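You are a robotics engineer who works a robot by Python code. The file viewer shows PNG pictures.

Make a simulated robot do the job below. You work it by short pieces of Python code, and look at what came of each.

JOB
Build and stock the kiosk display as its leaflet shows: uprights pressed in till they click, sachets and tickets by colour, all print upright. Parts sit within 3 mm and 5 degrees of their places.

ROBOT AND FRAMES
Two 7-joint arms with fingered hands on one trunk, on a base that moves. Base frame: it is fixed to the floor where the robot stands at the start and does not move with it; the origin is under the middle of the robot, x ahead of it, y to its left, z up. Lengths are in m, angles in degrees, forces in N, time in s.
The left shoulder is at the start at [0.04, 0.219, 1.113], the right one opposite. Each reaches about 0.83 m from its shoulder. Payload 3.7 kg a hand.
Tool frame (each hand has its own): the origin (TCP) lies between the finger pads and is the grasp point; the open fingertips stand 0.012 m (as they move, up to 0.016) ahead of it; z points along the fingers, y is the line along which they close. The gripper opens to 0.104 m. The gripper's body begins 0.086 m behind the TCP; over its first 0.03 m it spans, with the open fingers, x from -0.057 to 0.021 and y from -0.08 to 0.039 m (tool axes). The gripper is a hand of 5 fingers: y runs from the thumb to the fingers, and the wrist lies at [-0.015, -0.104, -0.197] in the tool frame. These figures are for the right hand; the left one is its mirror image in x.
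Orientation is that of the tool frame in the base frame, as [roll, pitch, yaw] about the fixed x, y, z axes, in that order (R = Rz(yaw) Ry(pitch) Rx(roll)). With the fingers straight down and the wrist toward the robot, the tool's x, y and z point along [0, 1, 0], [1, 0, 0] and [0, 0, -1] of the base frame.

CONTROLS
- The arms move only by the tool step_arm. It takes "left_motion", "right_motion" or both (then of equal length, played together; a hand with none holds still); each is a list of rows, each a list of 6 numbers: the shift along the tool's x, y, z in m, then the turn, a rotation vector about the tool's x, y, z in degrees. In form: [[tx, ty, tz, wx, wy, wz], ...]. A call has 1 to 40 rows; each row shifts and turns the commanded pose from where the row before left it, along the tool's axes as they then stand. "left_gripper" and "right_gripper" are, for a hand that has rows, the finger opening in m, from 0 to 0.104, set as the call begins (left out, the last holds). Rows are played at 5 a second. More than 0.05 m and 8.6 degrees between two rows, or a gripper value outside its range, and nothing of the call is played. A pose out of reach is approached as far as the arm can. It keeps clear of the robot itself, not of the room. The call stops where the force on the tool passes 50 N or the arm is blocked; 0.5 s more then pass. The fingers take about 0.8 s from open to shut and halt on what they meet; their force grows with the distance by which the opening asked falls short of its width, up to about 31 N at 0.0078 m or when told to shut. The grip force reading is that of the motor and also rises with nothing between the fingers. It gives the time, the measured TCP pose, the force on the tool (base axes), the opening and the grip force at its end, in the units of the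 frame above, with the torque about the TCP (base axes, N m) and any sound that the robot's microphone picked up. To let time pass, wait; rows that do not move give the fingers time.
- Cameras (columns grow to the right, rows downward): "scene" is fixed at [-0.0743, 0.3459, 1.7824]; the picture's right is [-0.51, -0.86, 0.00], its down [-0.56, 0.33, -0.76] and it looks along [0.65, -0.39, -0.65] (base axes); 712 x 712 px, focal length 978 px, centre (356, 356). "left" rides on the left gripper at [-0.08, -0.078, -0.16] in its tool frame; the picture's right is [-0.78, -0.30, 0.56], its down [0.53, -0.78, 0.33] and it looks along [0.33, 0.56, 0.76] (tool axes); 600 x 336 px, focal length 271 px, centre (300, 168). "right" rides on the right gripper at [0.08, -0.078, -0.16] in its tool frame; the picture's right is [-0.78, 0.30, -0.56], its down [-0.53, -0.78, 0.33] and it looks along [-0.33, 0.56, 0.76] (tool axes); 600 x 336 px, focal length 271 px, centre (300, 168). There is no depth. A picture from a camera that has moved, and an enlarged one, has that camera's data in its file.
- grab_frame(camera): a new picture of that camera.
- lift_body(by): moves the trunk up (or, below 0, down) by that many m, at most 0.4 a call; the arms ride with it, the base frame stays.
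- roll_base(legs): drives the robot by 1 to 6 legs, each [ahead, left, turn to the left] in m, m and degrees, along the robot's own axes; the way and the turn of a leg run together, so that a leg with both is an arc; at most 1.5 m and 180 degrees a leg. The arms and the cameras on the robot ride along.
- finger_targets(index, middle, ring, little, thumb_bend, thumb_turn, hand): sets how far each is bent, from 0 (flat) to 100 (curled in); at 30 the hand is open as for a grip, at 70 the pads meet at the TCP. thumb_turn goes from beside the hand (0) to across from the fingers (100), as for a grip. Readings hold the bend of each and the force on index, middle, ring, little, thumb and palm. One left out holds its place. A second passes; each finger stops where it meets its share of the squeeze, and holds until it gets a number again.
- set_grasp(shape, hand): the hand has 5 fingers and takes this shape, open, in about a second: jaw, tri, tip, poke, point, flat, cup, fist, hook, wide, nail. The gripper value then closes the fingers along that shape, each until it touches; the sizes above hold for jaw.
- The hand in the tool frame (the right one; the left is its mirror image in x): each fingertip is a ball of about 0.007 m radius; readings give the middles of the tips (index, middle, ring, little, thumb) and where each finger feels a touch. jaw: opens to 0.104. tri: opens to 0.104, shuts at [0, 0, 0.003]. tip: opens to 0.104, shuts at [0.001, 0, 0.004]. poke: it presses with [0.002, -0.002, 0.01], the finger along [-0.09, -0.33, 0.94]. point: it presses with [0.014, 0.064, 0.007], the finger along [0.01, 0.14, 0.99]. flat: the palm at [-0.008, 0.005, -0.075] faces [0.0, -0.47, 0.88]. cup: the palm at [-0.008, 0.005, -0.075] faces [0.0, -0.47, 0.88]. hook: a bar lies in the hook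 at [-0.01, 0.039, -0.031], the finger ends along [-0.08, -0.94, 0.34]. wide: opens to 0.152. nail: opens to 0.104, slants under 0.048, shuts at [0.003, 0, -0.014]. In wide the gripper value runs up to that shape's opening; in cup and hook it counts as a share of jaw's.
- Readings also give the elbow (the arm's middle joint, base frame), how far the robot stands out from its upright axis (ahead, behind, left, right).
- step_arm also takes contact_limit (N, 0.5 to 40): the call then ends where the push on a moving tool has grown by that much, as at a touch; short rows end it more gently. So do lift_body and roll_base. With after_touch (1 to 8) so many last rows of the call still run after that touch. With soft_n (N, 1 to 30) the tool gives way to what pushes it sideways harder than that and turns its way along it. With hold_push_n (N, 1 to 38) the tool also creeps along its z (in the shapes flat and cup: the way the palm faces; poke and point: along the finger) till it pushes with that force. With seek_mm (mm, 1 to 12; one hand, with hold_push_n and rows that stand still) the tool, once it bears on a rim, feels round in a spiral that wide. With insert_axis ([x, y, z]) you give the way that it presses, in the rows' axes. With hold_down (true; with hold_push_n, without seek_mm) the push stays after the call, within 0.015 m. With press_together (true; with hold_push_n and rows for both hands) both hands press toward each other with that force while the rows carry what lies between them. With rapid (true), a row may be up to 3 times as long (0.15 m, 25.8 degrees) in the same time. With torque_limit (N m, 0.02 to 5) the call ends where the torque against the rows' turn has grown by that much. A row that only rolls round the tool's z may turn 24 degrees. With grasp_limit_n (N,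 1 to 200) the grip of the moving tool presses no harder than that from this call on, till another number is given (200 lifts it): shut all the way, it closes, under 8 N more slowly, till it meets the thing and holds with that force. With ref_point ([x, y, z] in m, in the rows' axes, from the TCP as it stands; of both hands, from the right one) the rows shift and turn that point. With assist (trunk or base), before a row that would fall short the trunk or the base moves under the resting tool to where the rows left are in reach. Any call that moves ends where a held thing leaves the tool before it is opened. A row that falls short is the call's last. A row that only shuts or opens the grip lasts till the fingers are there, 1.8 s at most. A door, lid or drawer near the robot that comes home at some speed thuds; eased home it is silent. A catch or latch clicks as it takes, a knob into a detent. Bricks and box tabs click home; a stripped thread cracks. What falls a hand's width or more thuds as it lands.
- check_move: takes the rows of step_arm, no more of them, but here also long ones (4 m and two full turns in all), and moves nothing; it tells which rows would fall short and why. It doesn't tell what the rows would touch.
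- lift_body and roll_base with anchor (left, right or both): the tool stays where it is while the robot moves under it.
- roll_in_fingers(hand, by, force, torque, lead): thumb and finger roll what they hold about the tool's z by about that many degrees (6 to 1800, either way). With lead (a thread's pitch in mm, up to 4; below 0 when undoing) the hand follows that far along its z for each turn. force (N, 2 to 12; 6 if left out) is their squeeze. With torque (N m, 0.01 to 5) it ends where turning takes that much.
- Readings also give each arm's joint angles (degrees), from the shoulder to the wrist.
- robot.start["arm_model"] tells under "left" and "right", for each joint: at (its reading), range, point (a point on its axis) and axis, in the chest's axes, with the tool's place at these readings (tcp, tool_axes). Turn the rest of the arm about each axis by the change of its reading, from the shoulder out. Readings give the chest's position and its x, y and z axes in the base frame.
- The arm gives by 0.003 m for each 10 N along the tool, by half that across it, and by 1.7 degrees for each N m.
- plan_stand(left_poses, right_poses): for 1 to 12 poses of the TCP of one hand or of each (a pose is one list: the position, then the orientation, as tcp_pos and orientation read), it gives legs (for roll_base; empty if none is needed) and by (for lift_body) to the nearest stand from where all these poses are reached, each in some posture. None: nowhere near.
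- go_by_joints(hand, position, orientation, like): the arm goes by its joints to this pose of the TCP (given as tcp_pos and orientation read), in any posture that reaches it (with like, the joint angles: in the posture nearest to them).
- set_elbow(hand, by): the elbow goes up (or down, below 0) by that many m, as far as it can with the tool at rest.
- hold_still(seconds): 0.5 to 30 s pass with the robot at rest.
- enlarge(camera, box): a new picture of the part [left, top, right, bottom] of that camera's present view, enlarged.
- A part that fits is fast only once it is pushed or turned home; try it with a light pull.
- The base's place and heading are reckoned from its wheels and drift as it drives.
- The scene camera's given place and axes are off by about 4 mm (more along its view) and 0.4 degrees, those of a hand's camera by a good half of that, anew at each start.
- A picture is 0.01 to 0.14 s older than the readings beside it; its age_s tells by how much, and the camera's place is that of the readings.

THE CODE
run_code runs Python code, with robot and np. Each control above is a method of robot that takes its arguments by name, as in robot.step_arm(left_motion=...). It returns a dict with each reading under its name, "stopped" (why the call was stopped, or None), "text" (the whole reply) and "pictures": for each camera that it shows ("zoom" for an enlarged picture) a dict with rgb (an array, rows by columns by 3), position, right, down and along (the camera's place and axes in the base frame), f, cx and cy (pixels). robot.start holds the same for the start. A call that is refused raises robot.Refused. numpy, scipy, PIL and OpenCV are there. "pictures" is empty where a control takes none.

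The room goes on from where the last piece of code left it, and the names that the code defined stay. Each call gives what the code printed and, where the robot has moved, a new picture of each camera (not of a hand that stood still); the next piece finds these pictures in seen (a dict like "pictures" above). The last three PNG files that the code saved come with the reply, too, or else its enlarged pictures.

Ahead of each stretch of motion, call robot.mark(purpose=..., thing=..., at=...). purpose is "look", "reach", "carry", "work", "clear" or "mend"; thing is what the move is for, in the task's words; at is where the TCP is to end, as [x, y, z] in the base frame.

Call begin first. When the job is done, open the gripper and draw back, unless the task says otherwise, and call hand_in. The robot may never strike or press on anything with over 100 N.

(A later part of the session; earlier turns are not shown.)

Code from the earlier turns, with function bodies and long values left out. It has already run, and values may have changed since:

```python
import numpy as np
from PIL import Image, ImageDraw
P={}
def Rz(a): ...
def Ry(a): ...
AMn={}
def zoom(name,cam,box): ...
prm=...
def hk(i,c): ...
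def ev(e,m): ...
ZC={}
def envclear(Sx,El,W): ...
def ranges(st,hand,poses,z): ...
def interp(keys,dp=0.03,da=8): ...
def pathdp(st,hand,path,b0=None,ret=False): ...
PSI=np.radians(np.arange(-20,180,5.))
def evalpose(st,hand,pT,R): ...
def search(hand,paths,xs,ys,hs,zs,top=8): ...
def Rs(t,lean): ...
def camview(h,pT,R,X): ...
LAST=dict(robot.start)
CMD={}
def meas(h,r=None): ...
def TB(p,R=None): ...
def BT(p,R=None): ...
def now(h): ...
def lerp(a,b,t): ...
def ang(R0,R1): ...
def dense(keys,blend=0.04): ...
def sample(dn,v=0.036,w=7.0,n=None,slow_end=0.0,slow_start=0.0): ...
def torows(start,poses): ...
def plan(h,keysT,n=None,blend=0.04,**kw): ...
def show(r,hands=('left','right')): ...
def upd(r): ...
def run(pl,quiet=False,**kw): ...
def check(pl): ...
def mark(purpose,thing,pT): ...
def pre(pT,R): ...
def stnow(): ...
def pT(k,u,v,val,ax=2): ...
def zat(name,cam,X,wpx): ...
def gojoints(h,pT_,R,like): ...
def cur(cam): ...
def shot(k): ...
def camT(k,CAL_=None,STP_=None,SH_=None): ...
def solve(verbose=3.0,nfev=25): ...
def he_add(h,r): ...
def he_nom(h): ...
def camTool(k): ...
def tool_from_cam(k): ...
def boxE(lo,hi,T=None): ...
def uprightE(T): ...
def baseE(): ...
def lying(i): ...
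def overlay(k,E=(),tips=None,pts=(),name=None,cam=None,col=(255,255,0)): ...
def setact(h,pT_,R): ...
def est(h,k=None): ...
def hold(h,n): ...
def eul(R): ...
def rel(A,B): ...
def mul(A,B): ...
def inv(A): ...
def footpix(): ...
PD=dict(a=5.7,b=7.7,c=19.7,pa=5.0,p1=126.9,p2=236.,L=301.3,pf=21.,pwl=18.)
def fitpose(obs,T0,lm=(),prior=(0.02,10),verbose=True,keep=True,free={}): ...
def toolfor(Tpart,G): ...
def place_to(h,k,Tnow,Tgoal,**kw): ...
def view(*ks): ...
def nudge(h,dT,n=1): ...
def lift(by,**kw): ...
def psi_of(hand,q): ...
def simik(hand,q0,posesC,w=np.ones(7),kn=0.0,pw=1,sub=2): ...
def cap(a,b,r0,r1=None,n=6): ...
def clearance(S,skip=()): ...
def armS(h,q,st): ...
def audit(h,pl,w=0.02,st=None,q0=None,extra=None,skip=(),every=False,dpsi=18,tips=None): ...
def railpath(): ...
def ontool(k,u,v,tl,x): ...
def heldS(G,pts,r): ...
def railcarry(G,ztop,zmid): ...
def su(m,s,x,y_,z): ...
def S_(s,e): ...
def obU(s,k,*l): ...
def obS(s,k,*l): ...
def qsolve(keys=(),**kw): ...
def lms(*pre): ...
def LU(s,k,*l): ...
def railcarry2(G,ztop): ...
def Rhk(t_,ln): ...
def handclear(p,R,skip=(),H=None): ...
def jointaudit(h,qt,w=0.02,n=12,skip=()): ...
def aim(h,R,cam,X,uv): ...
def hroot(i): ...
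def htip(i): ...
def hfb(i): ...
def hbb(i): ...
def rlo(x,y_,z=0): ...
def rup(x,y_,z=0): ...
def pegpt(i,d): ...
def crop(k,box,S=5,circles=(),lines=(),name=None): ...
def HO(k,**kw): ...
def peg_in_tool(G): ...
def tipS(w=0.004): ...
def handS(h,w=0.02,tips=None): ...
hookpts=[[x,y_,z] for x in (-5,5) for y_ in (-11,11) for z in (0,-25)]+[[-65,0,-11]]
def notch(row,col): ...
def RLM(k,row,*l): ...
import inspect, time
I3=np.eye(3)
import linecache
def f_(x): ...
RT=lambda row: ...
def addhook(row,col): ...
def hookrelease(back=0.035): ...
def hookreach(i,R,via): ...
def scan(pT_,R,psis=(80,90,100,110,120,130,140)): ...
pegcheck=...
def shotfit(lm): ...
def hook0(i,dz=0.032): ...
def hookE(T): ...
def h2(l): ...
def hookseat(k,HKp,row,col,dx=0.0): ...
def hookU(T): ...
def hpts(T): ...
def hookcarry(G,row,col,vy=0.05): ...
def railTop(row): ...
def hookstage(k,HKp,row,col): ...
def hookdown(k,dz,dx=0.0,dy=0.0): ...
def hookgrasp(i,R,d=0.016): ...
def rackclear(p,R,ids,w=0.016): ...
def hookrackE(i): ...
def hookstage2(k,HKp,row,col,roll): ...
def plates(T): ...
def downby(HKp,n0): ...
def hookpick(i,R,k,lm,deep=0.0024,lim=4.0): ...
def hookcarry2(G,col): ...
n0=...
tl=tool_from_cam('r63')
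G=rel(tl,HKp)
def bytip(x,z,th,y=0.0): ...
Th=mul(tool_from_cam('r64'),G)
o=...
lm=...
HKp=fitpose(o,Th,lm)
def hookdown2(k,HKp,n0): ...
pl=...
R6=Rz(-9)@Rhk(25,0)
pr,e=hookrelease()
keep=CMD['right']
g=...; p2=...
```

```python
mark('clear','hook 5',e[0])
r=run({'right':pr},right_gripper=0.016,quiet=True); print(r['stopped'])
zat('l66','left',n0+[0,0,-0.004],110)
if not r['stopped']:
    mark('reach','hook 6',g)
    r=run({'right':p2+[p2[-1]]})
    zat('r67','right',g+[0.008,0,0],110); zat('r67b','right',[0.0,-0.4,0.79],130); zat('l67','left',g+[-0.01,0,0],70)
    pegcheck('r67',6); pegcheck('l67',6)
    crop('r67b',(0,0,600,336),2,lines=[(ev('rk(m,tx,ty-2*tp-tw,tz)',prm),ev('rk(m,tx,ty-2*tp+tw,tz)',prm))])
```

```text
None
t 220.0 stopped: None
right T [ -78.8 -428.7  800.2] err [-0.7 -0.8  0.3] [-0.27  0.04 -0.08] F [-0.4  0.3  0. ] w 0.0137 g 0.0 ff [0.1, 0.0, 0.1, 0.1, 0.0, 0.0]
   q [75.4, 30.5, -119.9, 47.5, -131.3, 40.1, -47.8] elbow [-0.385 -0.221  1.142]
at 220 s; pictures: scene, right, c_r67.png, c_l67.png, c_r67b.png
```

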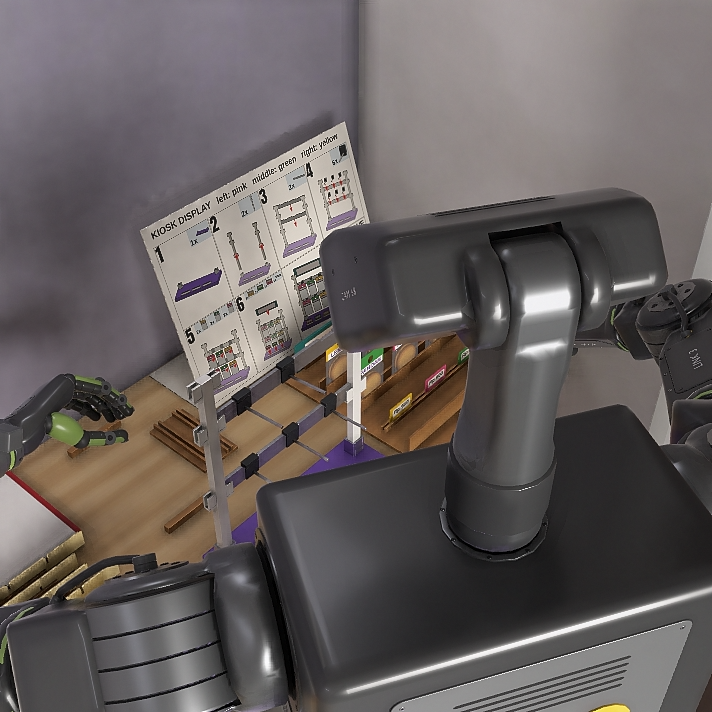

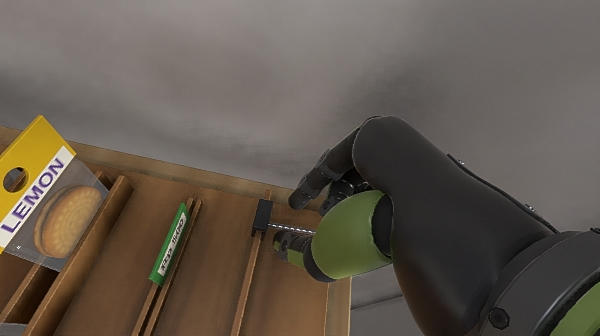

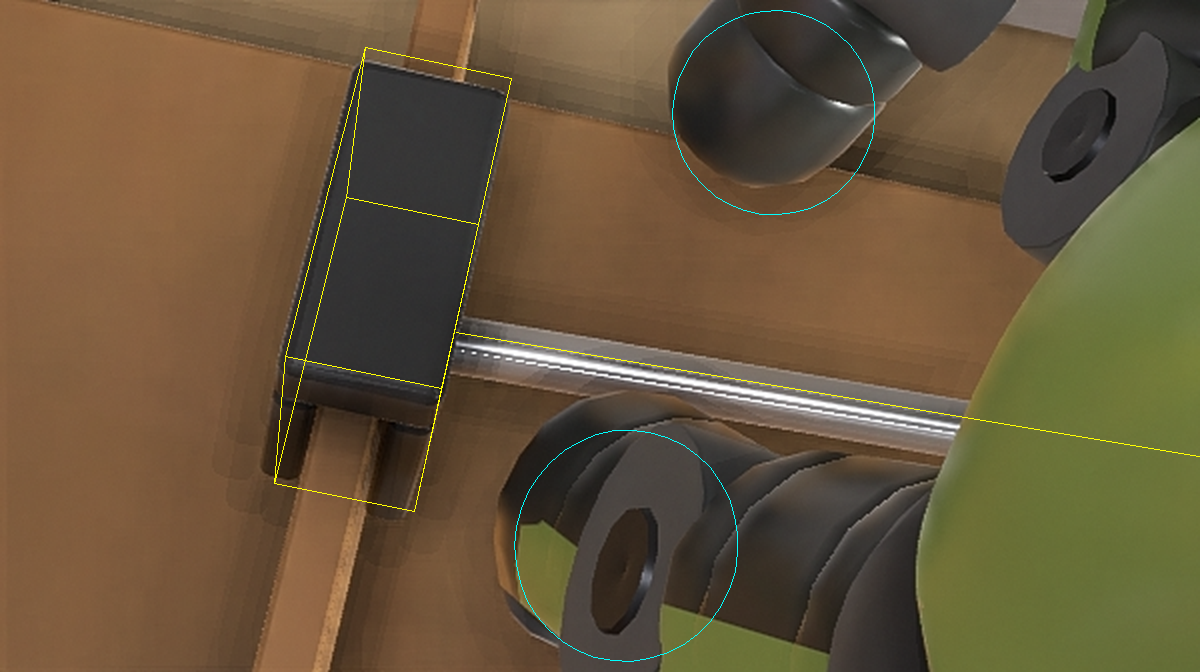

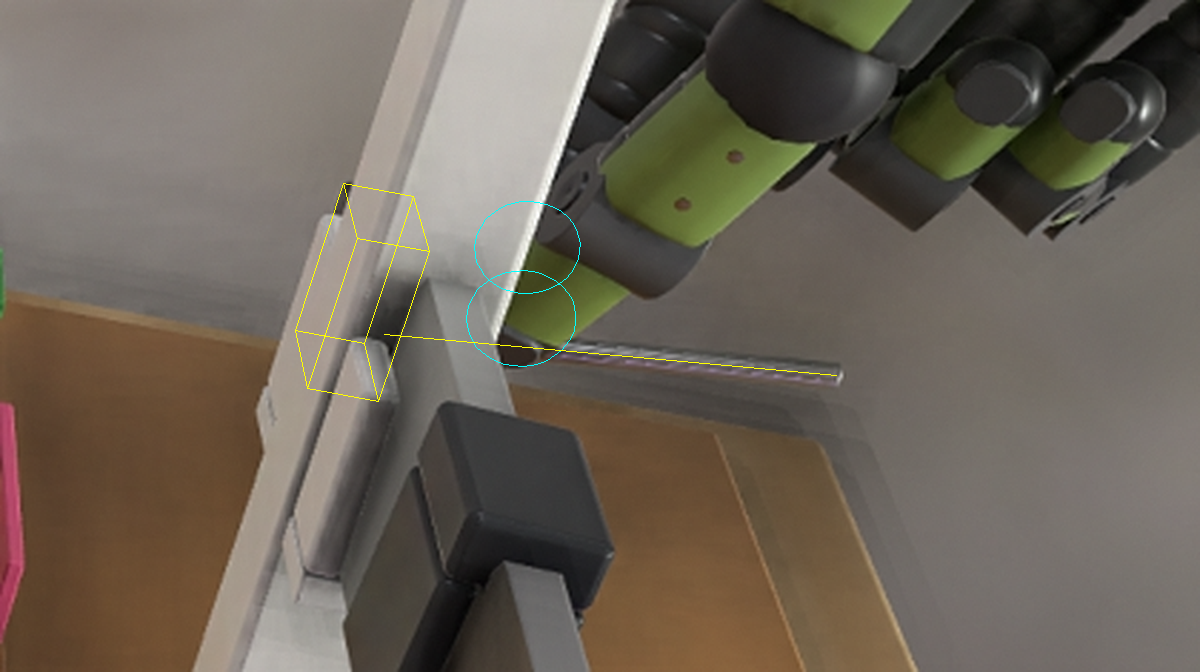

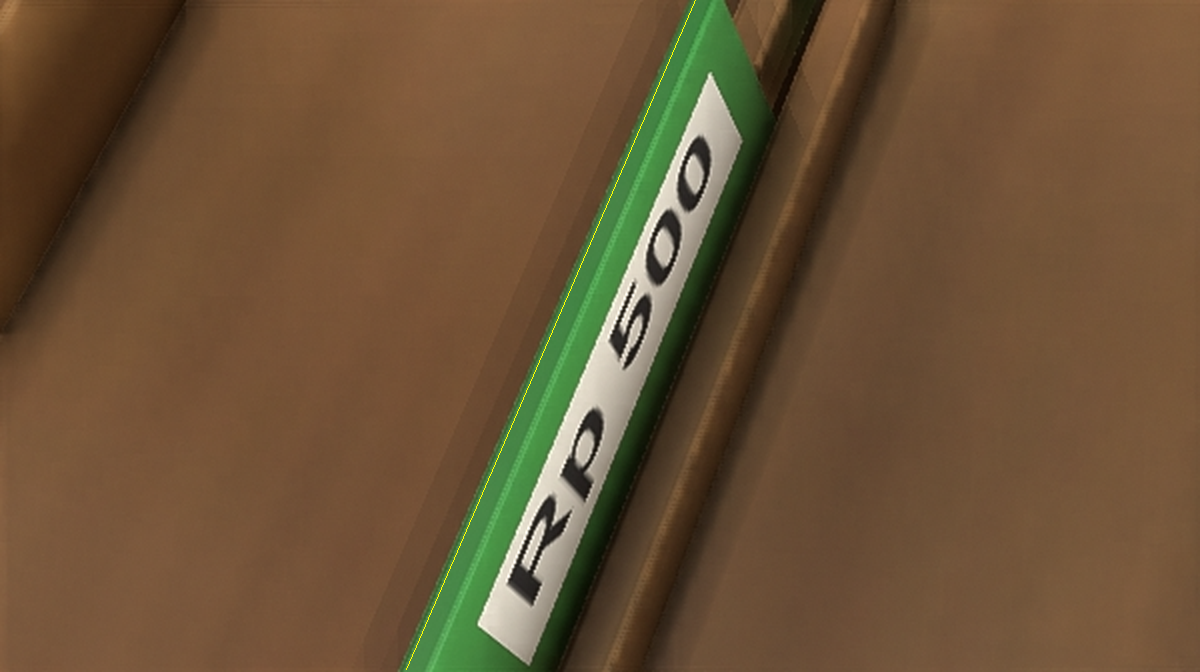

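```python
zoom('r67s','right',[0,105,300,273]); zoom('r67t','right',[90,190,270,291])
lm=h2([('r67',hk(6,'BR'),358,60),('r67',hk(6,'FR'),507,90),('r67',hk(6,'FL'),437,399),('r67',hk(6,'BL'),279,367),('r67',hroot(6),452,347),('r67',hfb(6),408,520)])
g=hookpick(6,R6,'r67',lm)
if g is not None and LAST['right_finger forces'][0]>2.5 and LAST['right_touch'][0][2]<0.0048:
    mark('carry','hook 6',notch(1,-1)+[-0.022,0,-0.01])
    pr=plan('right',[(g+[0,0,0.033],R6)],v=0.008)
    r=run({'right':pr+[pr[-1]]}); print(LAST['right_fingertips'][::4])
zoom('r68s','right',[0,120,300,288]); zoom('r68','right',[225,178,335,240]); zat('l68','left',g+[-0.01,0,0.032],80)
```

```text
shotfit rms 1.0 {'right': ([0.4, -0.5, 0.0], [0.08, -0.01, 0.07])}
cam [ -77.8811 -428.7     800.5688] read [ -78.8365 -428.6595  800.2   ]
t 222.8 stopped: None
right T [ -78.  -428.4  786.9] err [-0.8 -0.4  0.2] [ 0.06 -0.21  0.09] F [-0.2  0.6  0.6] w 0.0 g 3.4 ff [4.4, 0.0, 0.0, 0.0, 4.4, 0.1]
   q [73.2, 29.0, -119.5, 43.9, -130.7, 38.1, -48.3] elbow [-0.382 -0.216  1.129]
right_touch [[0.0014, 0.0008, 0.0044], None, None, None, [0.0007, -0.0026, 0.0043]]
[[0.0009, 0.0062, 0.0044], [0.0004, -0.0088, 0.0032]]
t 224.3 stopped: None
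right T [ -77.6 -428.2  819.2] err [-0.5 -0.2 -0.5] [ 0.06 -0.21  0.09] F [0.3 0.5 0.5] w 0.0 g 4.0 ff [4.4, 0.0, 0.0, 0.0, 4.5, 0.0]
   q [77.9, 32.7, -119.4, 51.6, -131.0, 42.0, -48.5] elbow [-0.389 -0.227  1.157]
right_touch [[0.0011, 0.0015, 0.004], None, None, None, [0.0008, -0.0026, 0.0038]]
[[0.0009, 0.0062, 0.0044], [0.0004, -0.0088, 0.0032]]
at 224 s; pictures: scene, right, 610_zoom.png, 611_zoom.png, 613_zoom.png
```

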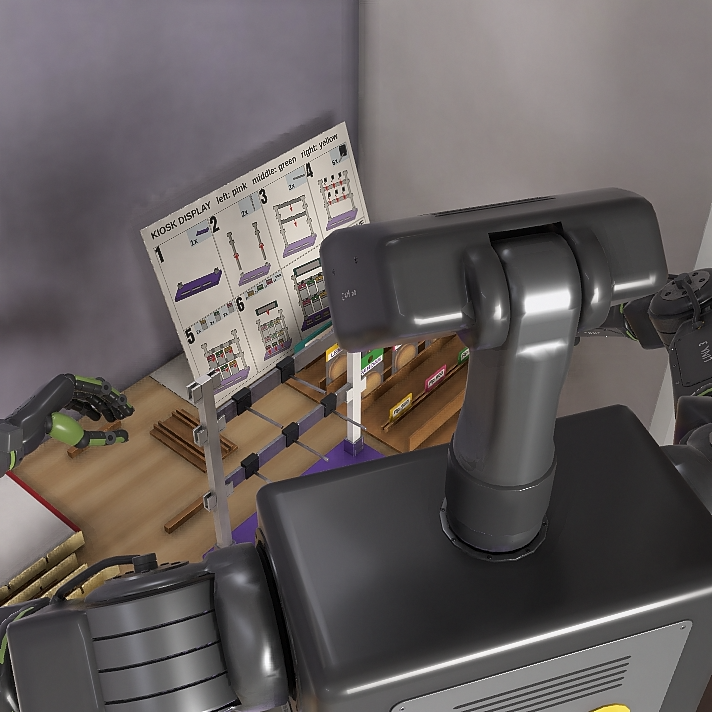

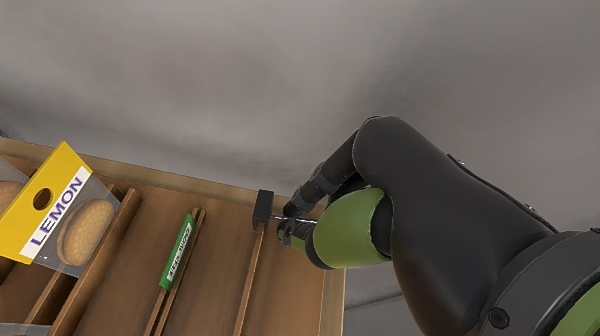

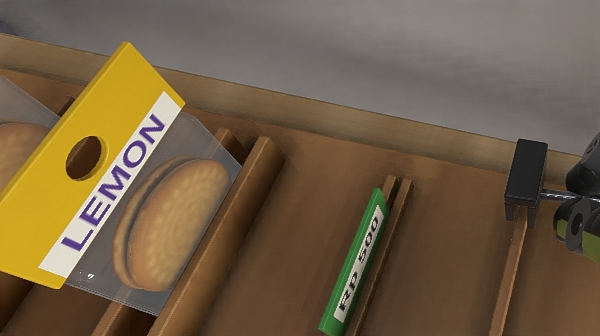

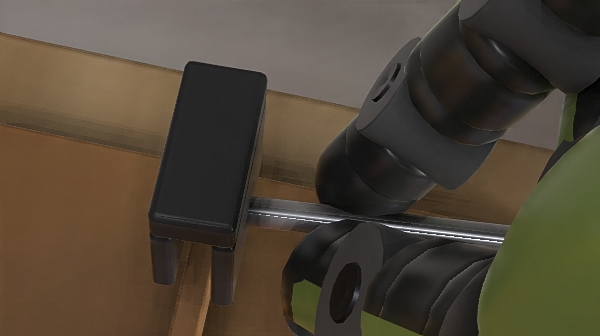

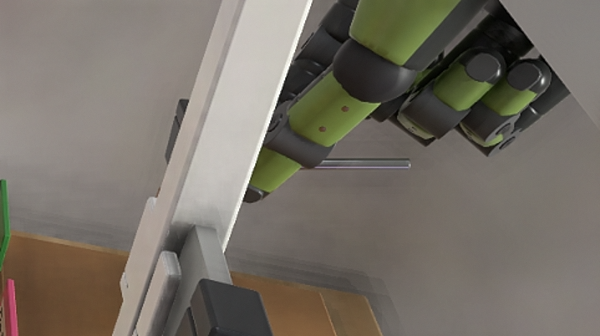

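```python
o=HO('r68',BR=(187,60),FR=(268,73),FL=(234,229),BL=(149,217),fb=(232,307),bb=(154,284),root=(249,212))+HO('l68',tip=(410,163),BR=(179,99))
HKp=fitpose(o,hook0(6),[],prior=(0.002,10))
tl=tool_from_cam('r68'); G=rel(tl,HKp); print(peg_in_tool(G))
setact('right',*lerp(now('right'),tl,0.7))
pr,hov=hookcarry2(G,-1); audit('right',pr,w=0.002,extra=heldS(G,hookpts,0.0005),skip=('rack',),dpsi=10); ok=check({'right':pr}); print(eul(hov[1]@R6.T))
```

```text
fit p [ -54.  -428.7  834.2] eul [1.76 3.94 0.97] rms 1.2 sd [0.85 0.94 1.04] [0.46 0.37 0.44] {}
(np.float64(0.015340550320313852), array([ 0.0012,  0.0006, -0.0015]))
audit: joint margin (13, 14) end q [ 100   13 -105  100 -121   99  -16] psi 116 {'held/railUp': (4, 16), 'hand/railUp': (13, 17), 'held/upR': (17, 15), 'hand/upR': (20, 17), 'hand/wall': (28, 0), 'arm/door': (33, 6)}
{'right': 18} every row is in reach
[-1.51 -4.23 -0.74]
at 224 s; pictures: scene
```

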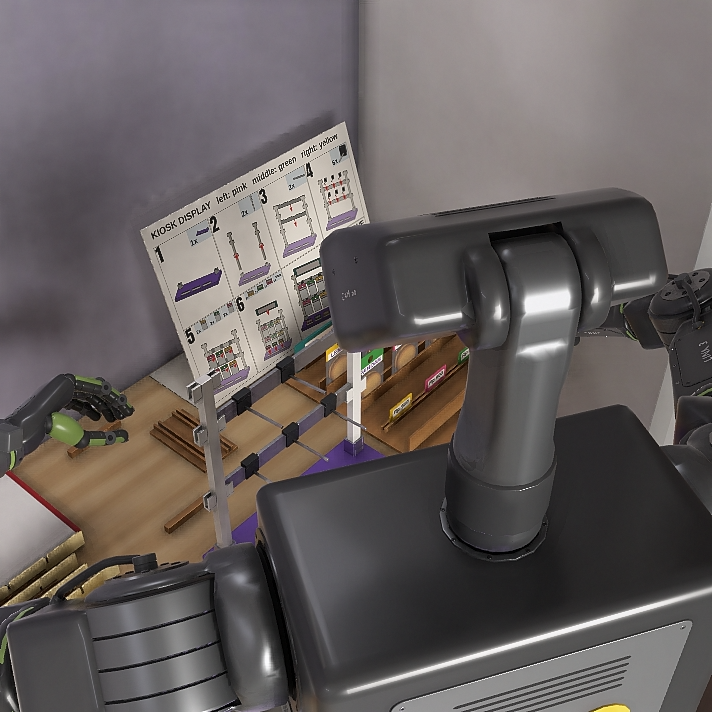

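```python
mark('carry','hook 6',hov[0])
r=run({'right':pr+[pr[-1]]})
n0=notch(1,-1); c0=n0+[0,0,0.014]
zat('r69','right',c0+[-0.005,0,0.004],110); zat('l69','left',c0+[-0.002,0,0],100)
Th=mul(tool_from_cam('r69'),G); print(Th[0],eul(Th[1]))
for k in ('r69','l69'): crop(k,(0,0,600,336),2,lines=hookE(Th)+railTop(1))
```

```text
t 229.1 stopped: None
right T [ -19.9  -73.2 1040.8] err [ 2.9 -1.   0.9] [ 0.15  0.09 -0.12] F [-0.4 -0.4  0.5] w 0.0 g 4.1 ff [4.4, 0.1, 0.1, 0.0, 4.4, 0.0]
   q [101.9, 13.1, -106.6, 100.1, -120.6, 99.0, -15.9] elbow [-0.306 -0.161  1.281]
right_touch [[0.0018, 0.0016, 0.0037], None, None, None, [0.0011, -0.0032, 0.0039]]
[ 0.002  -0.0742  1.0568] [0.16 0.08 0.02]
at 229 s; pictures: scene, right, c_r69.png, c_l69.png
```

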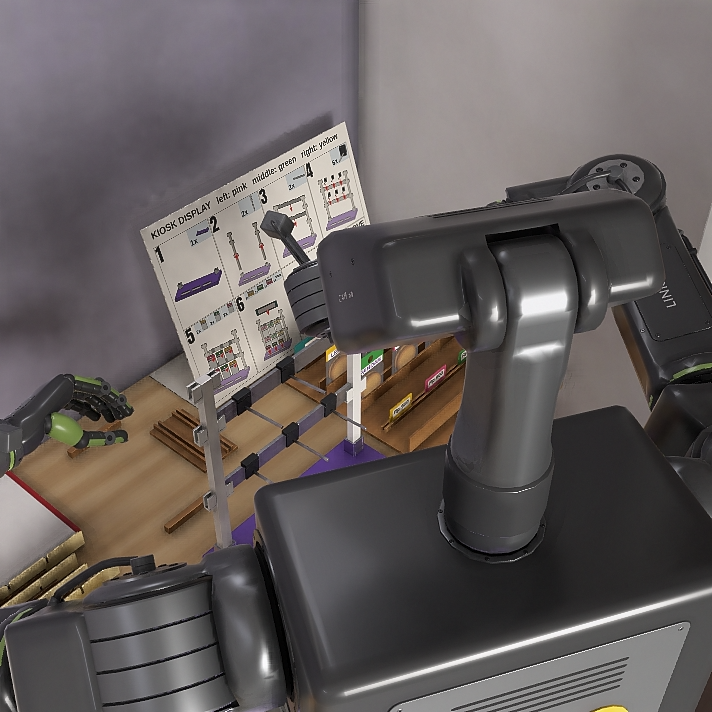

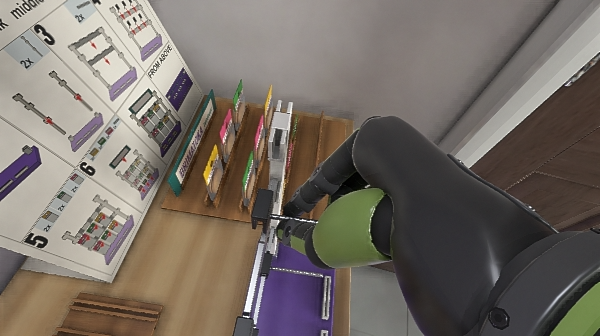

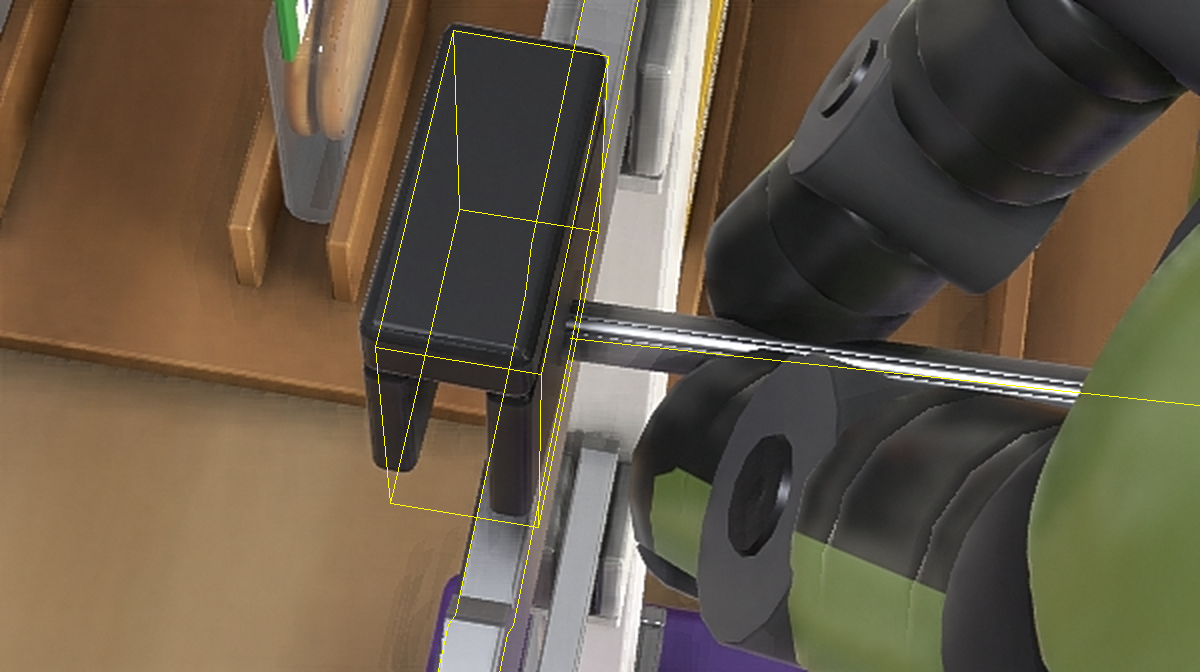

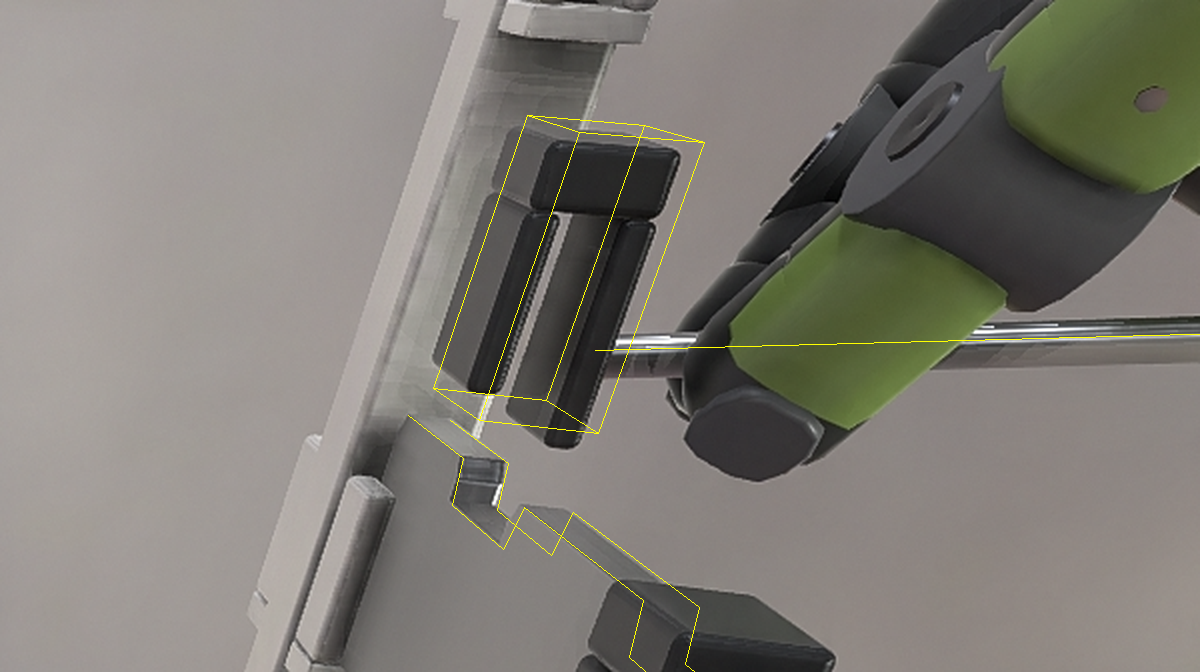

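```python
o=h2(HO('r69',BR=(448,22),FR=(609,51),FL=(529,357),BL=(359,327),fb=(531,519),bb=(373,469),root=(572,328))+HO('l69',BR=(511,125),FL=(684,150),BL=(551,140),bbr=(431,359),bb=(465,391),fb=(578,450),fir=(505,415)))
lm=h2(RLM('r69',1,(2,-58,448,619),(-2,-58,503,627))+RLM('l69',1,(2,-58,522,505),(-2,-58,568,510),(2,-86,461,456),(-2,-86,504,459),(2,-115,407,417)))
HKp=fitpose(o,Th,lm); plates(HKp)
def hookstage(k,HKp,row,col):
    tl=tool_from_cam(k); setact('right',*tl); G=rel(tl,HKp); n0=notch(row,col)
    keys=[(-1.4,26.0),(-1.4,22.0),(-1.3,19.3),(-0.6,18.6),(0.3,18.3)]
    pl=[TB(*toolfor((n0+[x/1000,0,z/1000],I3),G)) for x,z in keys]
    return [lerp(CMD['right'],pl[0],0.6)]+pl,G
pl,G=hookstage('r69',HKp,1,-1)
mark('carry','hook 6',BT(pl[-1][0])+[0,0,-0.016])
r=run({'right':pl},contact_limit=3.5)
zat('r70','right',n0+[-0.005,0,0.006],110); zat('l70','left',n0+[0,0,0.006],100)
Th=mul(tool_from_cam('r70'),G); print(Th[0],eul(Th[1]))
for k in ('r70','l70'): crop(k,(0,0,600,336),2)
```

```text
fit p [   2.6  -75.3 1055.3] eul [ 0.7   0.56 -1.94] rms 1.6 sd [0.13 0.2  0.16] [0.34 0.3  0.33] {}
-2.4,-hw,-hf [  -0.4  -85.7 1030.2] | -2.4,hw,-hf [   0.4  -64.1 1030.4] | 2.4,-hw,-hb [   4.5  -85.9 1033.8] | 2.4,hw,-hb [   5.2  -64.3 1034. ] | 
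t 230.6 stopped: None
right T [ -23.8  -71.  1028.6] err [-1.1  0.9  0.7] [ 0.1   0.24 -0.19] F [-0.9  0.8  0.3] w 0.0 g 3.6 ff [4.4, 0.1, 0.0, 0.0, 4.4, 0.0]
   q [101.0, 13.5, -108.0, 101.8, -122.9, 97.9, -15.1] elbow [-0.305 -0.164  1.277]
right_touch [[0.0011, 0.0008, 0.0047], None, None, None, [0.0013, -0.003, 0.0044]]
[ 0.0005 -0.0713  1.044 ] [ 0.03  0.23 -0.17]
at 231 s; pictures: scene, right, c_r70.png, c_l70.png
```

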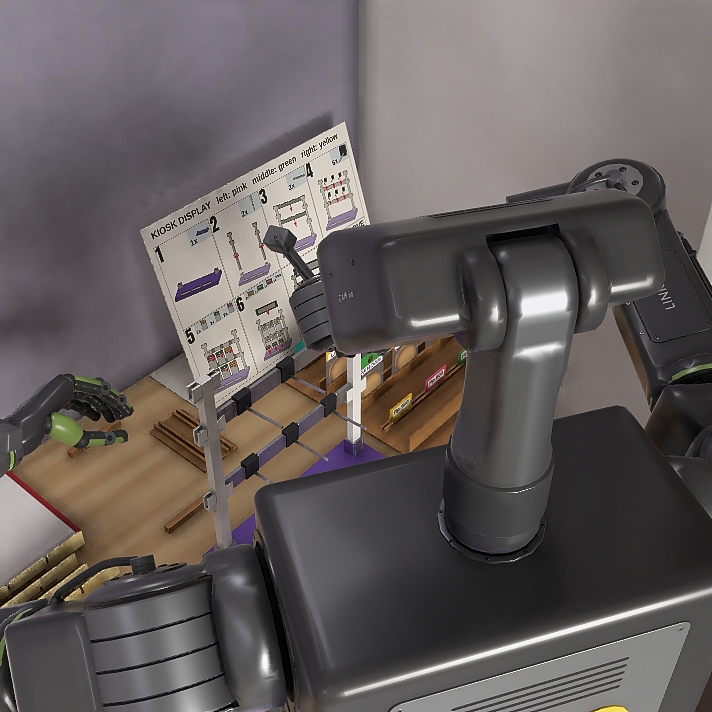

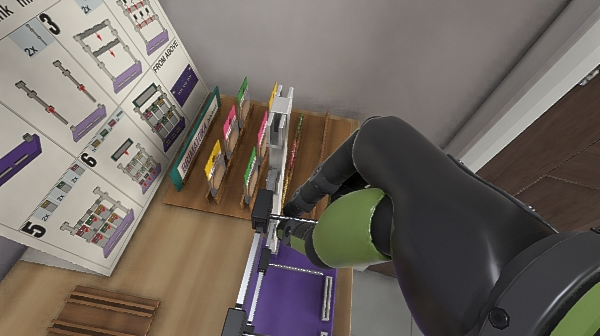

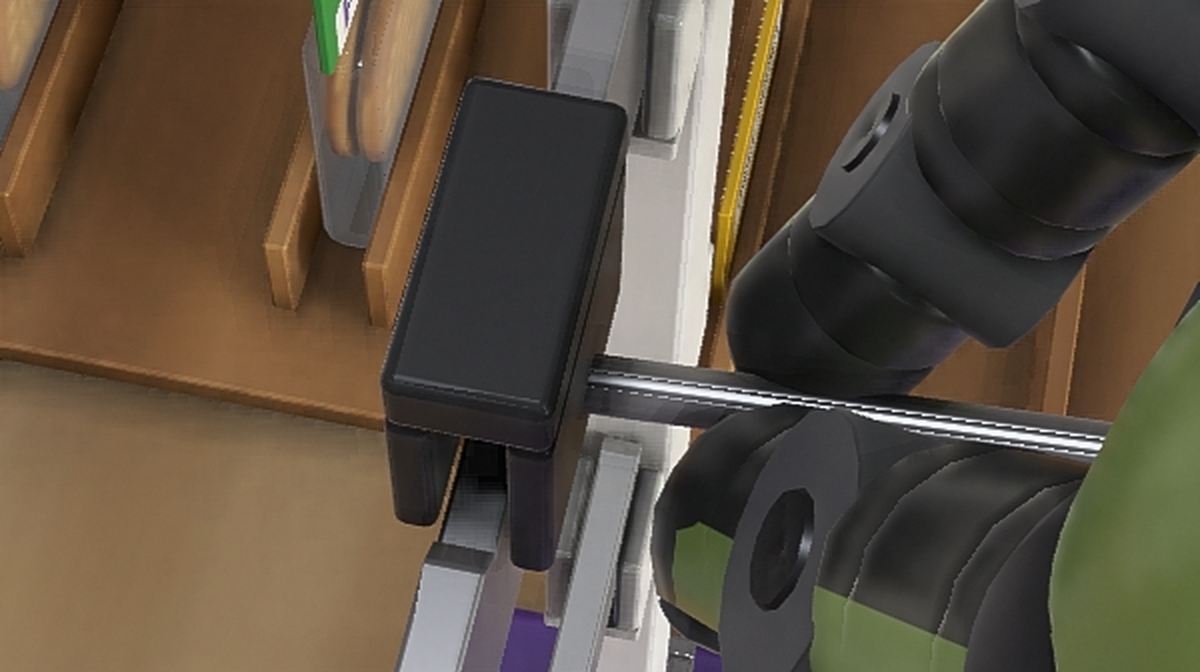

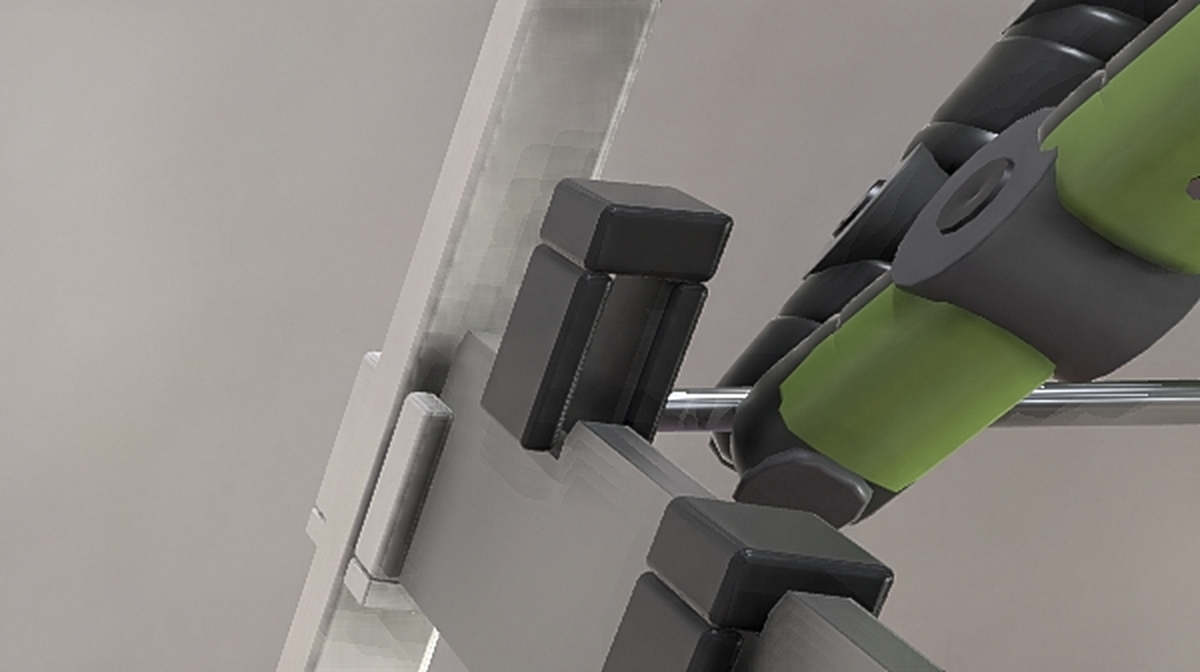

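```python
o=h2(HO('r70',BR=(471,76),FR=(629,105),FL=(550,413),BL=(381,382),bb=(395,523),fb=(551,573),root=(591,384))+HO('l70',BR=(562,177),FR=(671,186),FL=(735,217),BL=(606,205),bbr=(480,402),bb=(521,448)))
lm=h2(RLM('r70',1,(2,-58,424,564),(-2,-58,483,573))+RLM('l70',1,(2,-58,579,421),(-2,-58,628,427),(2,-115,468,331)))
HKp=fitpose(o,Th,lm); plates(HKp)
bt=[(HKp[0]+HKp[1]@ev(e_,PD))[0]*1000 for e_ in ('2.4,-hw,-hb','2.4,hw,-hb')]
if min(bt)>2.15:
    pl=hookdown2('r70',HKp,n0); mark('carry','hook 6',BT(pl[-1][0]))
    r=run({'right':pl},contact_limit=3.5)
    zat('r71','right',n0+[-0.008,0,-0.004],100); zat('l71','left',n0+[0,0,-0.004],110)
```

```text
fit p [  -0.1  -72.4 1043.6] eul [-0.33  0.31 -0.12] rms 1.3 sd [0.13 0.19 0.19] [0.35 0.34 0.34] {}
-2.4,-hw,-hf [  -2.7  -83.4 1018.7] | -2.4,hw,-hf [  -2.6  -61.8 1018.5] | 2.4,-hw,-hb [   2.2  -83.4 1022.3] | 2.4,hw,-hb [   2.2  -61.8 1022.2] | 
t 232.1 stopped: None
right T [ -23.2  -70.8 1011.9] err [-0.3  1.   0. ] [-0.01 -0.06 -0.17] F [ 0.4 -0.7  0.5] w 0.0 g 4.7 ff [4.4, 0.1, 0.0, 0.0, 4.4, 0.0]
   q [99.2, 13.2, -109.2, 101.6, -124.6, 96.9, -13.7] elbow [-0.302 -0.163  1.266]
right_touch [[0.0012, 0.0009, 0.0038], None, None, None, [0.0013, -0.0029, 0.0039]]
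at 232 s; pictures: scene, right, 631_zoom.png, 633_zoom.png
```

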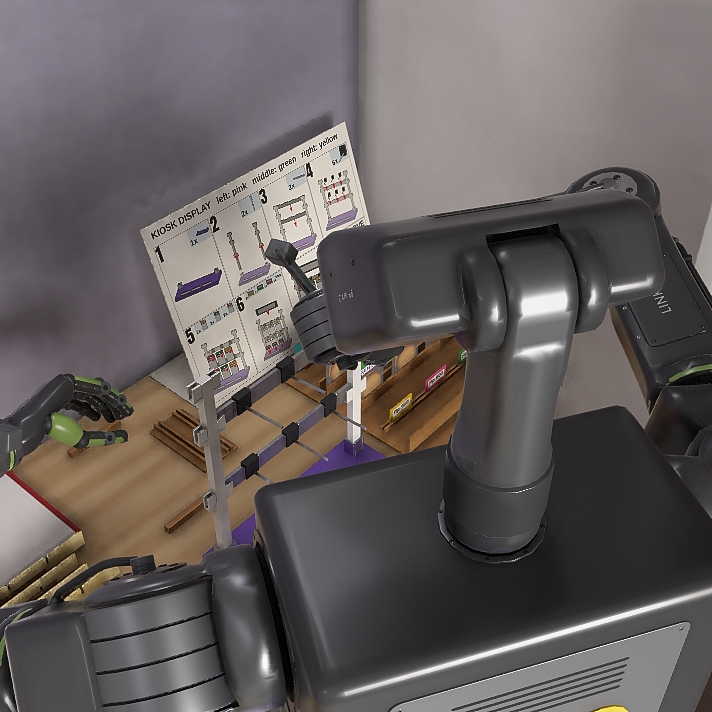

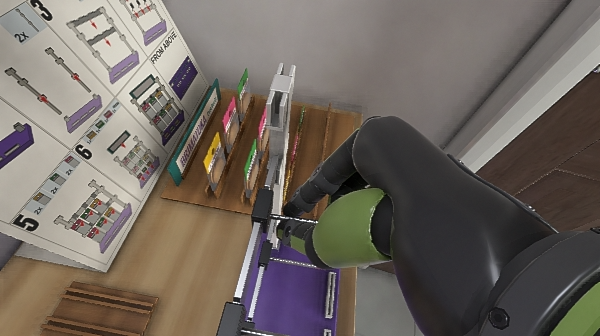

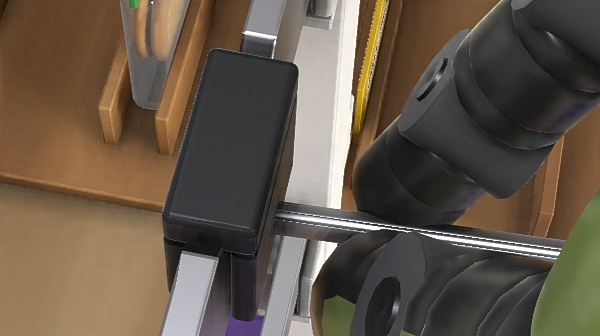

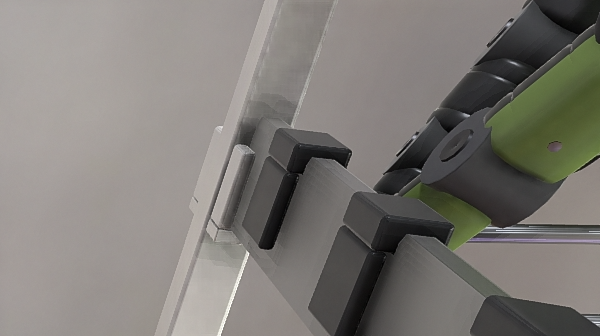

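```python
zoom('r71a','right',[110,40,220,102]); zoom('r71b','right',[110,70,220,132]); zoom('r71c','right',[180,60,330,144]); zoom('r71d','right',[170,125,320,209])
print([k for k in P if 'leaf' in k.lower() or 'lf' in k.lower() or 'above' in k.lower()])
view('r71b','r71c','r71d')
```

```text
['s_lf6', 's_lf5', 's_lfa']
at 232 s; pictures: v_r71b.png, v_r71c.png, v_r71d.png
```

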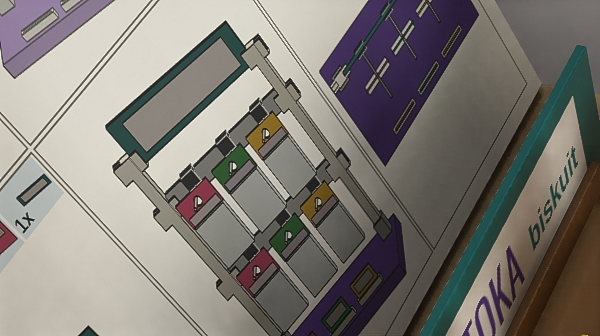

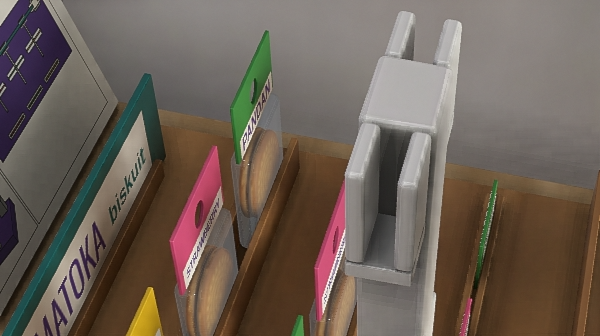

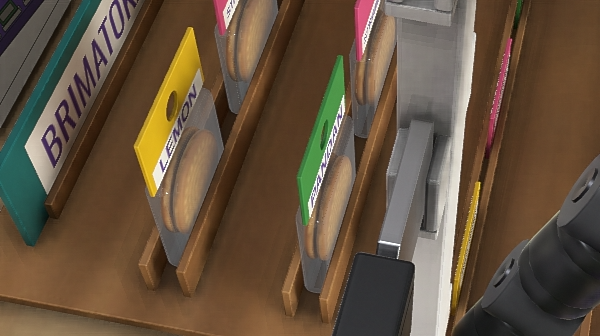

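```python
zoom('r71e','right',[160,62,210,90]); 
import cv2
im=P['r71e']['rgb']; Image.fromarray(im).resize((1200,672),Image.LANCZOS).save('a.png')
view('s_lfa','s_lf5')
```

```text
at 232 s; pictures: a.png, v_s_lfa.png, v_s_lf5.png
```

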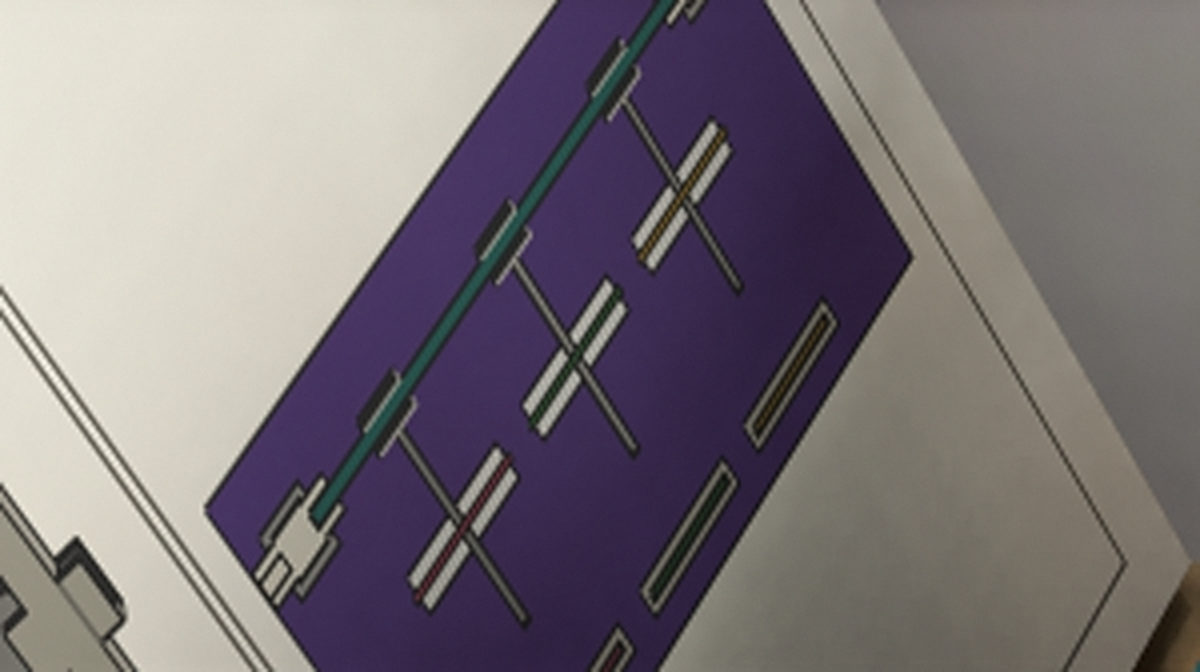

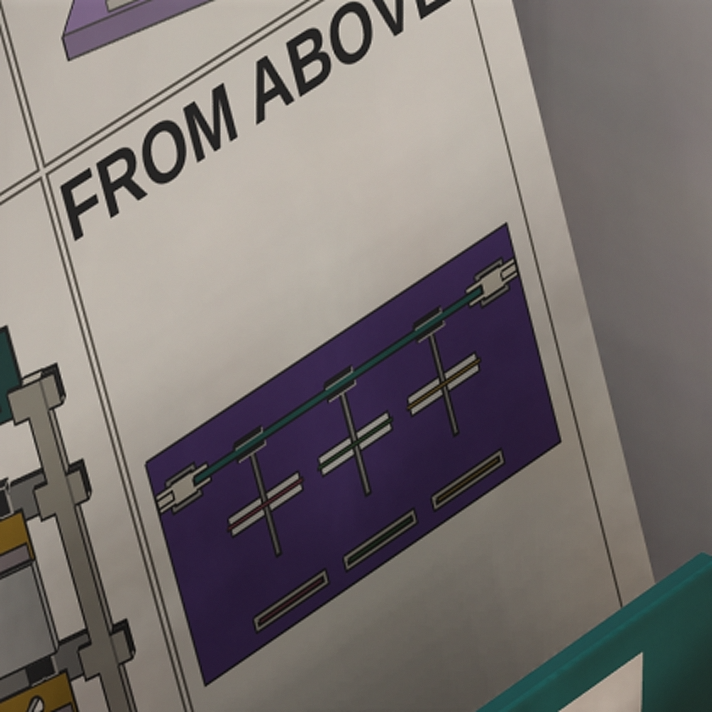

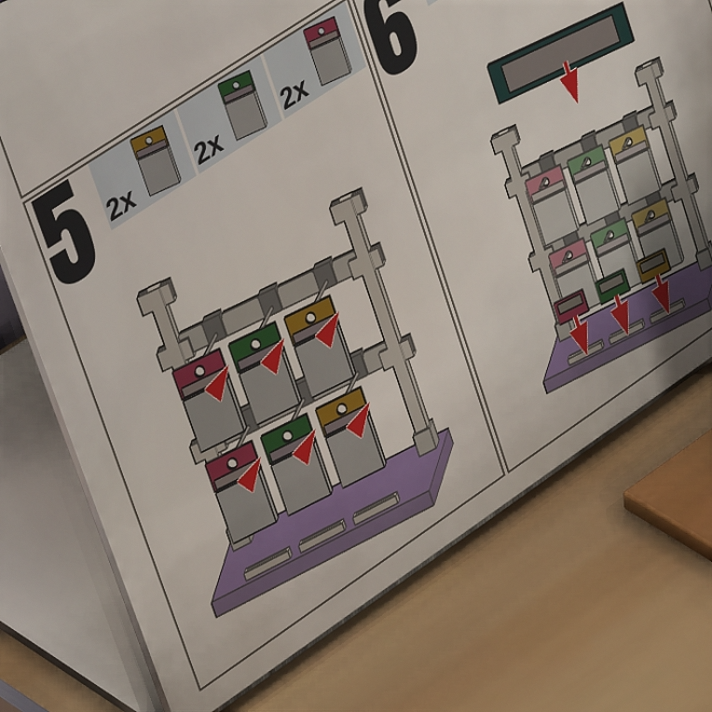

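```python
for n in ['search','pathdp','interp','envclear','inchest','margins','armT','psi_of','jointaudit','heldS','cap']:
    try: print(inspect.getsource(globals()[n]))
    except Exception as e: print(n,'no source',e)
print(ZC['right']); print(AMn['right'][5]); print(np.degrees(PSI))
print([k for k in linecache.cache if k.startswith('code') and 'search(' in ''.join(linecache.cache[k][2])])
```

```text
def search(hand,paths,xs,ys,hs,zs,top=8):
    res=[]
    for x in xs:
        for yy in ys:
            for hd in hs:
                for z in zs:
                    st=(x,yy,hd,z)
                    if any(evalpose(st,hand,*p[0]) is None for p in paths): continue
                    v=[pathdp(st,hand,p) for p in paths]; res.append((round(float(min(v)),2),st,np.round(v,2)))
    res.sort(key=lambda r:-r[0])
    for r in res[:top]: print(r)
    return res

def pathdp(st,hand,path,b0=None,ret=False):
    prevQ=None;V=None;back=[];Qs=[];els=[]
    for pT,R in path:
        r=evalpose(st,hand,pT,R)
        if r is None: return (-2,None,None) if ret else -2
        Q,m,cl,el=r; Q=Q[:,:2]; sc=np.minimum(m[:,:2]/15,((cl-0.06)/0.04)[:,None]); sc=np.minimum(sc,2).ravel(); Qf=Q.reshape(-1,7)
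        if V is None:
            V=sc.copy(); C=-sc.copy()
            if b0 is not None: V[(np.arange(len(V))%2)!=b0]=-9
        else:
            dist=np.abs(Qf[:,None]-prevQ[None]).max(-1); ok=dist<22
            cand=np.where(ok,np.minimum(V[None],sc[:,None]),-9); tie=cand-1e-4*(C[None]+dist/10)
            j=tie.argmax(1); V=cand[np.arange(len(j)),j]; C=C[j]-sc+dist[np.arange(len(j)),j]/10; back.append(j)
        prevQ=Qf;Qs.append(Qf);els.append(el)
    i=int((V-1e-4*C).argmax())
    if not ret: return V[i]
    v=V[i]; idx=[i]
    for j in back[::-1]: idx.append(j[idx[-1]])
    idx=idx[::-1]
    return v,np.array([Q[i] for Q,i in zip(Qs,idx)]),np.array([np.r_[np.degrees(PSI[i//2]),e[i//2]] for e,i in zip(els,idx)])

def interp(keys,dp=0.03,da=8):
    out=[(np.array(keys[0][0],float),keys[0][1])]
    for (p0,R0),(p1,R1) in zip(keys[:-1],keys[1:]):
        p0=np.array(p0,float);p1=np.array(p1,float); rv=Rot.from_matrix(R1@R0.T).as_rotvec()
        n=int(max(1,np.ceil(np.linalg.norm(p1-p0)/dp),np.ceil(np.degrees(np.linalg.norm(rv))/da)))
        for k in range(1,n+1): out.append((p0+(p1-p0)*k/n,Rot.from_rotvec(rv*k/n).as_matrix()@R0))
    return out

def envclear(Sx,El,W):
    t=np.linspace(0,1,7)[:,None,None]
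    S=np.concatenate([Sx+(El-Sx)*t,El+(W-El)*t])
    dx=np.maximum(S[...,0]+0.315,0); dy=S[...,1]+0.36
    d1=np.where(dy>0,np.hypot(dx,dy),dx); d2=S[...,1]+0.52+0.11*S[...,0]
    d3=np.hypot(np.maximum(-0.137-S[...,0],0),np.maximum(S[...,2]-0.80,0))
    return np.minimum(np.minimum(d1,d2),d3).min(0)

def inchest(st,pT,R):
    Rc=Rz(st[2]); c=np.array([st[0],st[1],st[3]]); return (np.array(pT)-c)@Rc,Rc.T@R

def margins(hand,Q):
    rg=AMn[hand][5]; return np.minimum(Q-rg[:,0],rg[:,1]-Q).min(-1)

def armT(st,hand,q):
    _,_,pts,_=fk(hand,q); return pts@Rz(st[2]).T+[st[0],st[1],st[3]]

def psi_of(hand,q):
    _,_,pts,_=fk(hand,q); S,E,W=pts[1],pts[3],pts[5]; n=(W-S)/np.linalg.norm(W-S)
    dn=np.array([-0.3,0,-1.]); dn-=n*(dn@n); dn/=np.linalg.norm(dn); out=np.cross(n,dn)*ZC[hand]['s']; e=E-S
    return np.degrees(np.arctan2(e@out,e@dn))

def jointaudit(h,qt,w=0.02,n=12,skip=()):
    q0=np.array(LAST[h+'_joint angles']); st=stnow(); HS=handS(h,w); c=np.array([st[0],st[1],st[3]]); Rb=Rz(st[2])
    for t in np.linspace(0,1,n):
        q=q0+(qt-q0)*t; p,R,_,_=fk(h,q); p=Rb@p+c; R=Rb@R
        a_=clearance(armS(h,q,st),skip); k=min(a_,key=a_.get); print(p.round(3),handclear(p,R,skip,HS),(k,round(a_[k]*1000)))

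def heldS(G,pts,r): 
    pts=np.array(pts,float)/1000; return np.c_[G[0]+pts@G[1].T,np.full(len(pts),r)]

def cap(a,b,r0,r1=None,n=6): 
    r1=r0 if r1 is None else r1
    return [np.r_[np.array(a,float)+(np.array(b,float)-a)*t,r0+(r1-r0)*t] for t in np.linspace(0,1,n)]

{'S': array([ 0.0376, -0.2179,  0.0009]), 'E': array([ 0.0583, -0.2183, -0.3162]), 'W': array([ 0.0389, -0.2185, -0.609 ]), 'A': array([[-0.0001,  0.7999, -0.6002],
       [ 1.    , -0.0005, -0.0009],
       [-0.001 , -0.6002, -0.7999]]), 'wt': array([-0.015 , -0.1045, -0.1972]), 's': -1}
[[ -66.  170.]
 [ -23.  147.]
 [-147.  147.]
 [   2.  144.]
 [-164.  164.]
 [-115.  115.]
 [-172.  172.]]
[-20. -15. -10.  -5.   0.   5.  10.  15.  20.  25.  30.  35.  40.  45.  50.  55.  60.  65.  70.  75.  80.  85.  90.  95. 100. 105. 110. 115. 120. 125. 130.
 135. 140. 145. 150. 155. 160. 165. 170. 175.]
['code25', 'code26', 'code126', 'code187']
at 232 s; pictures: none, as the robot has not moved
```

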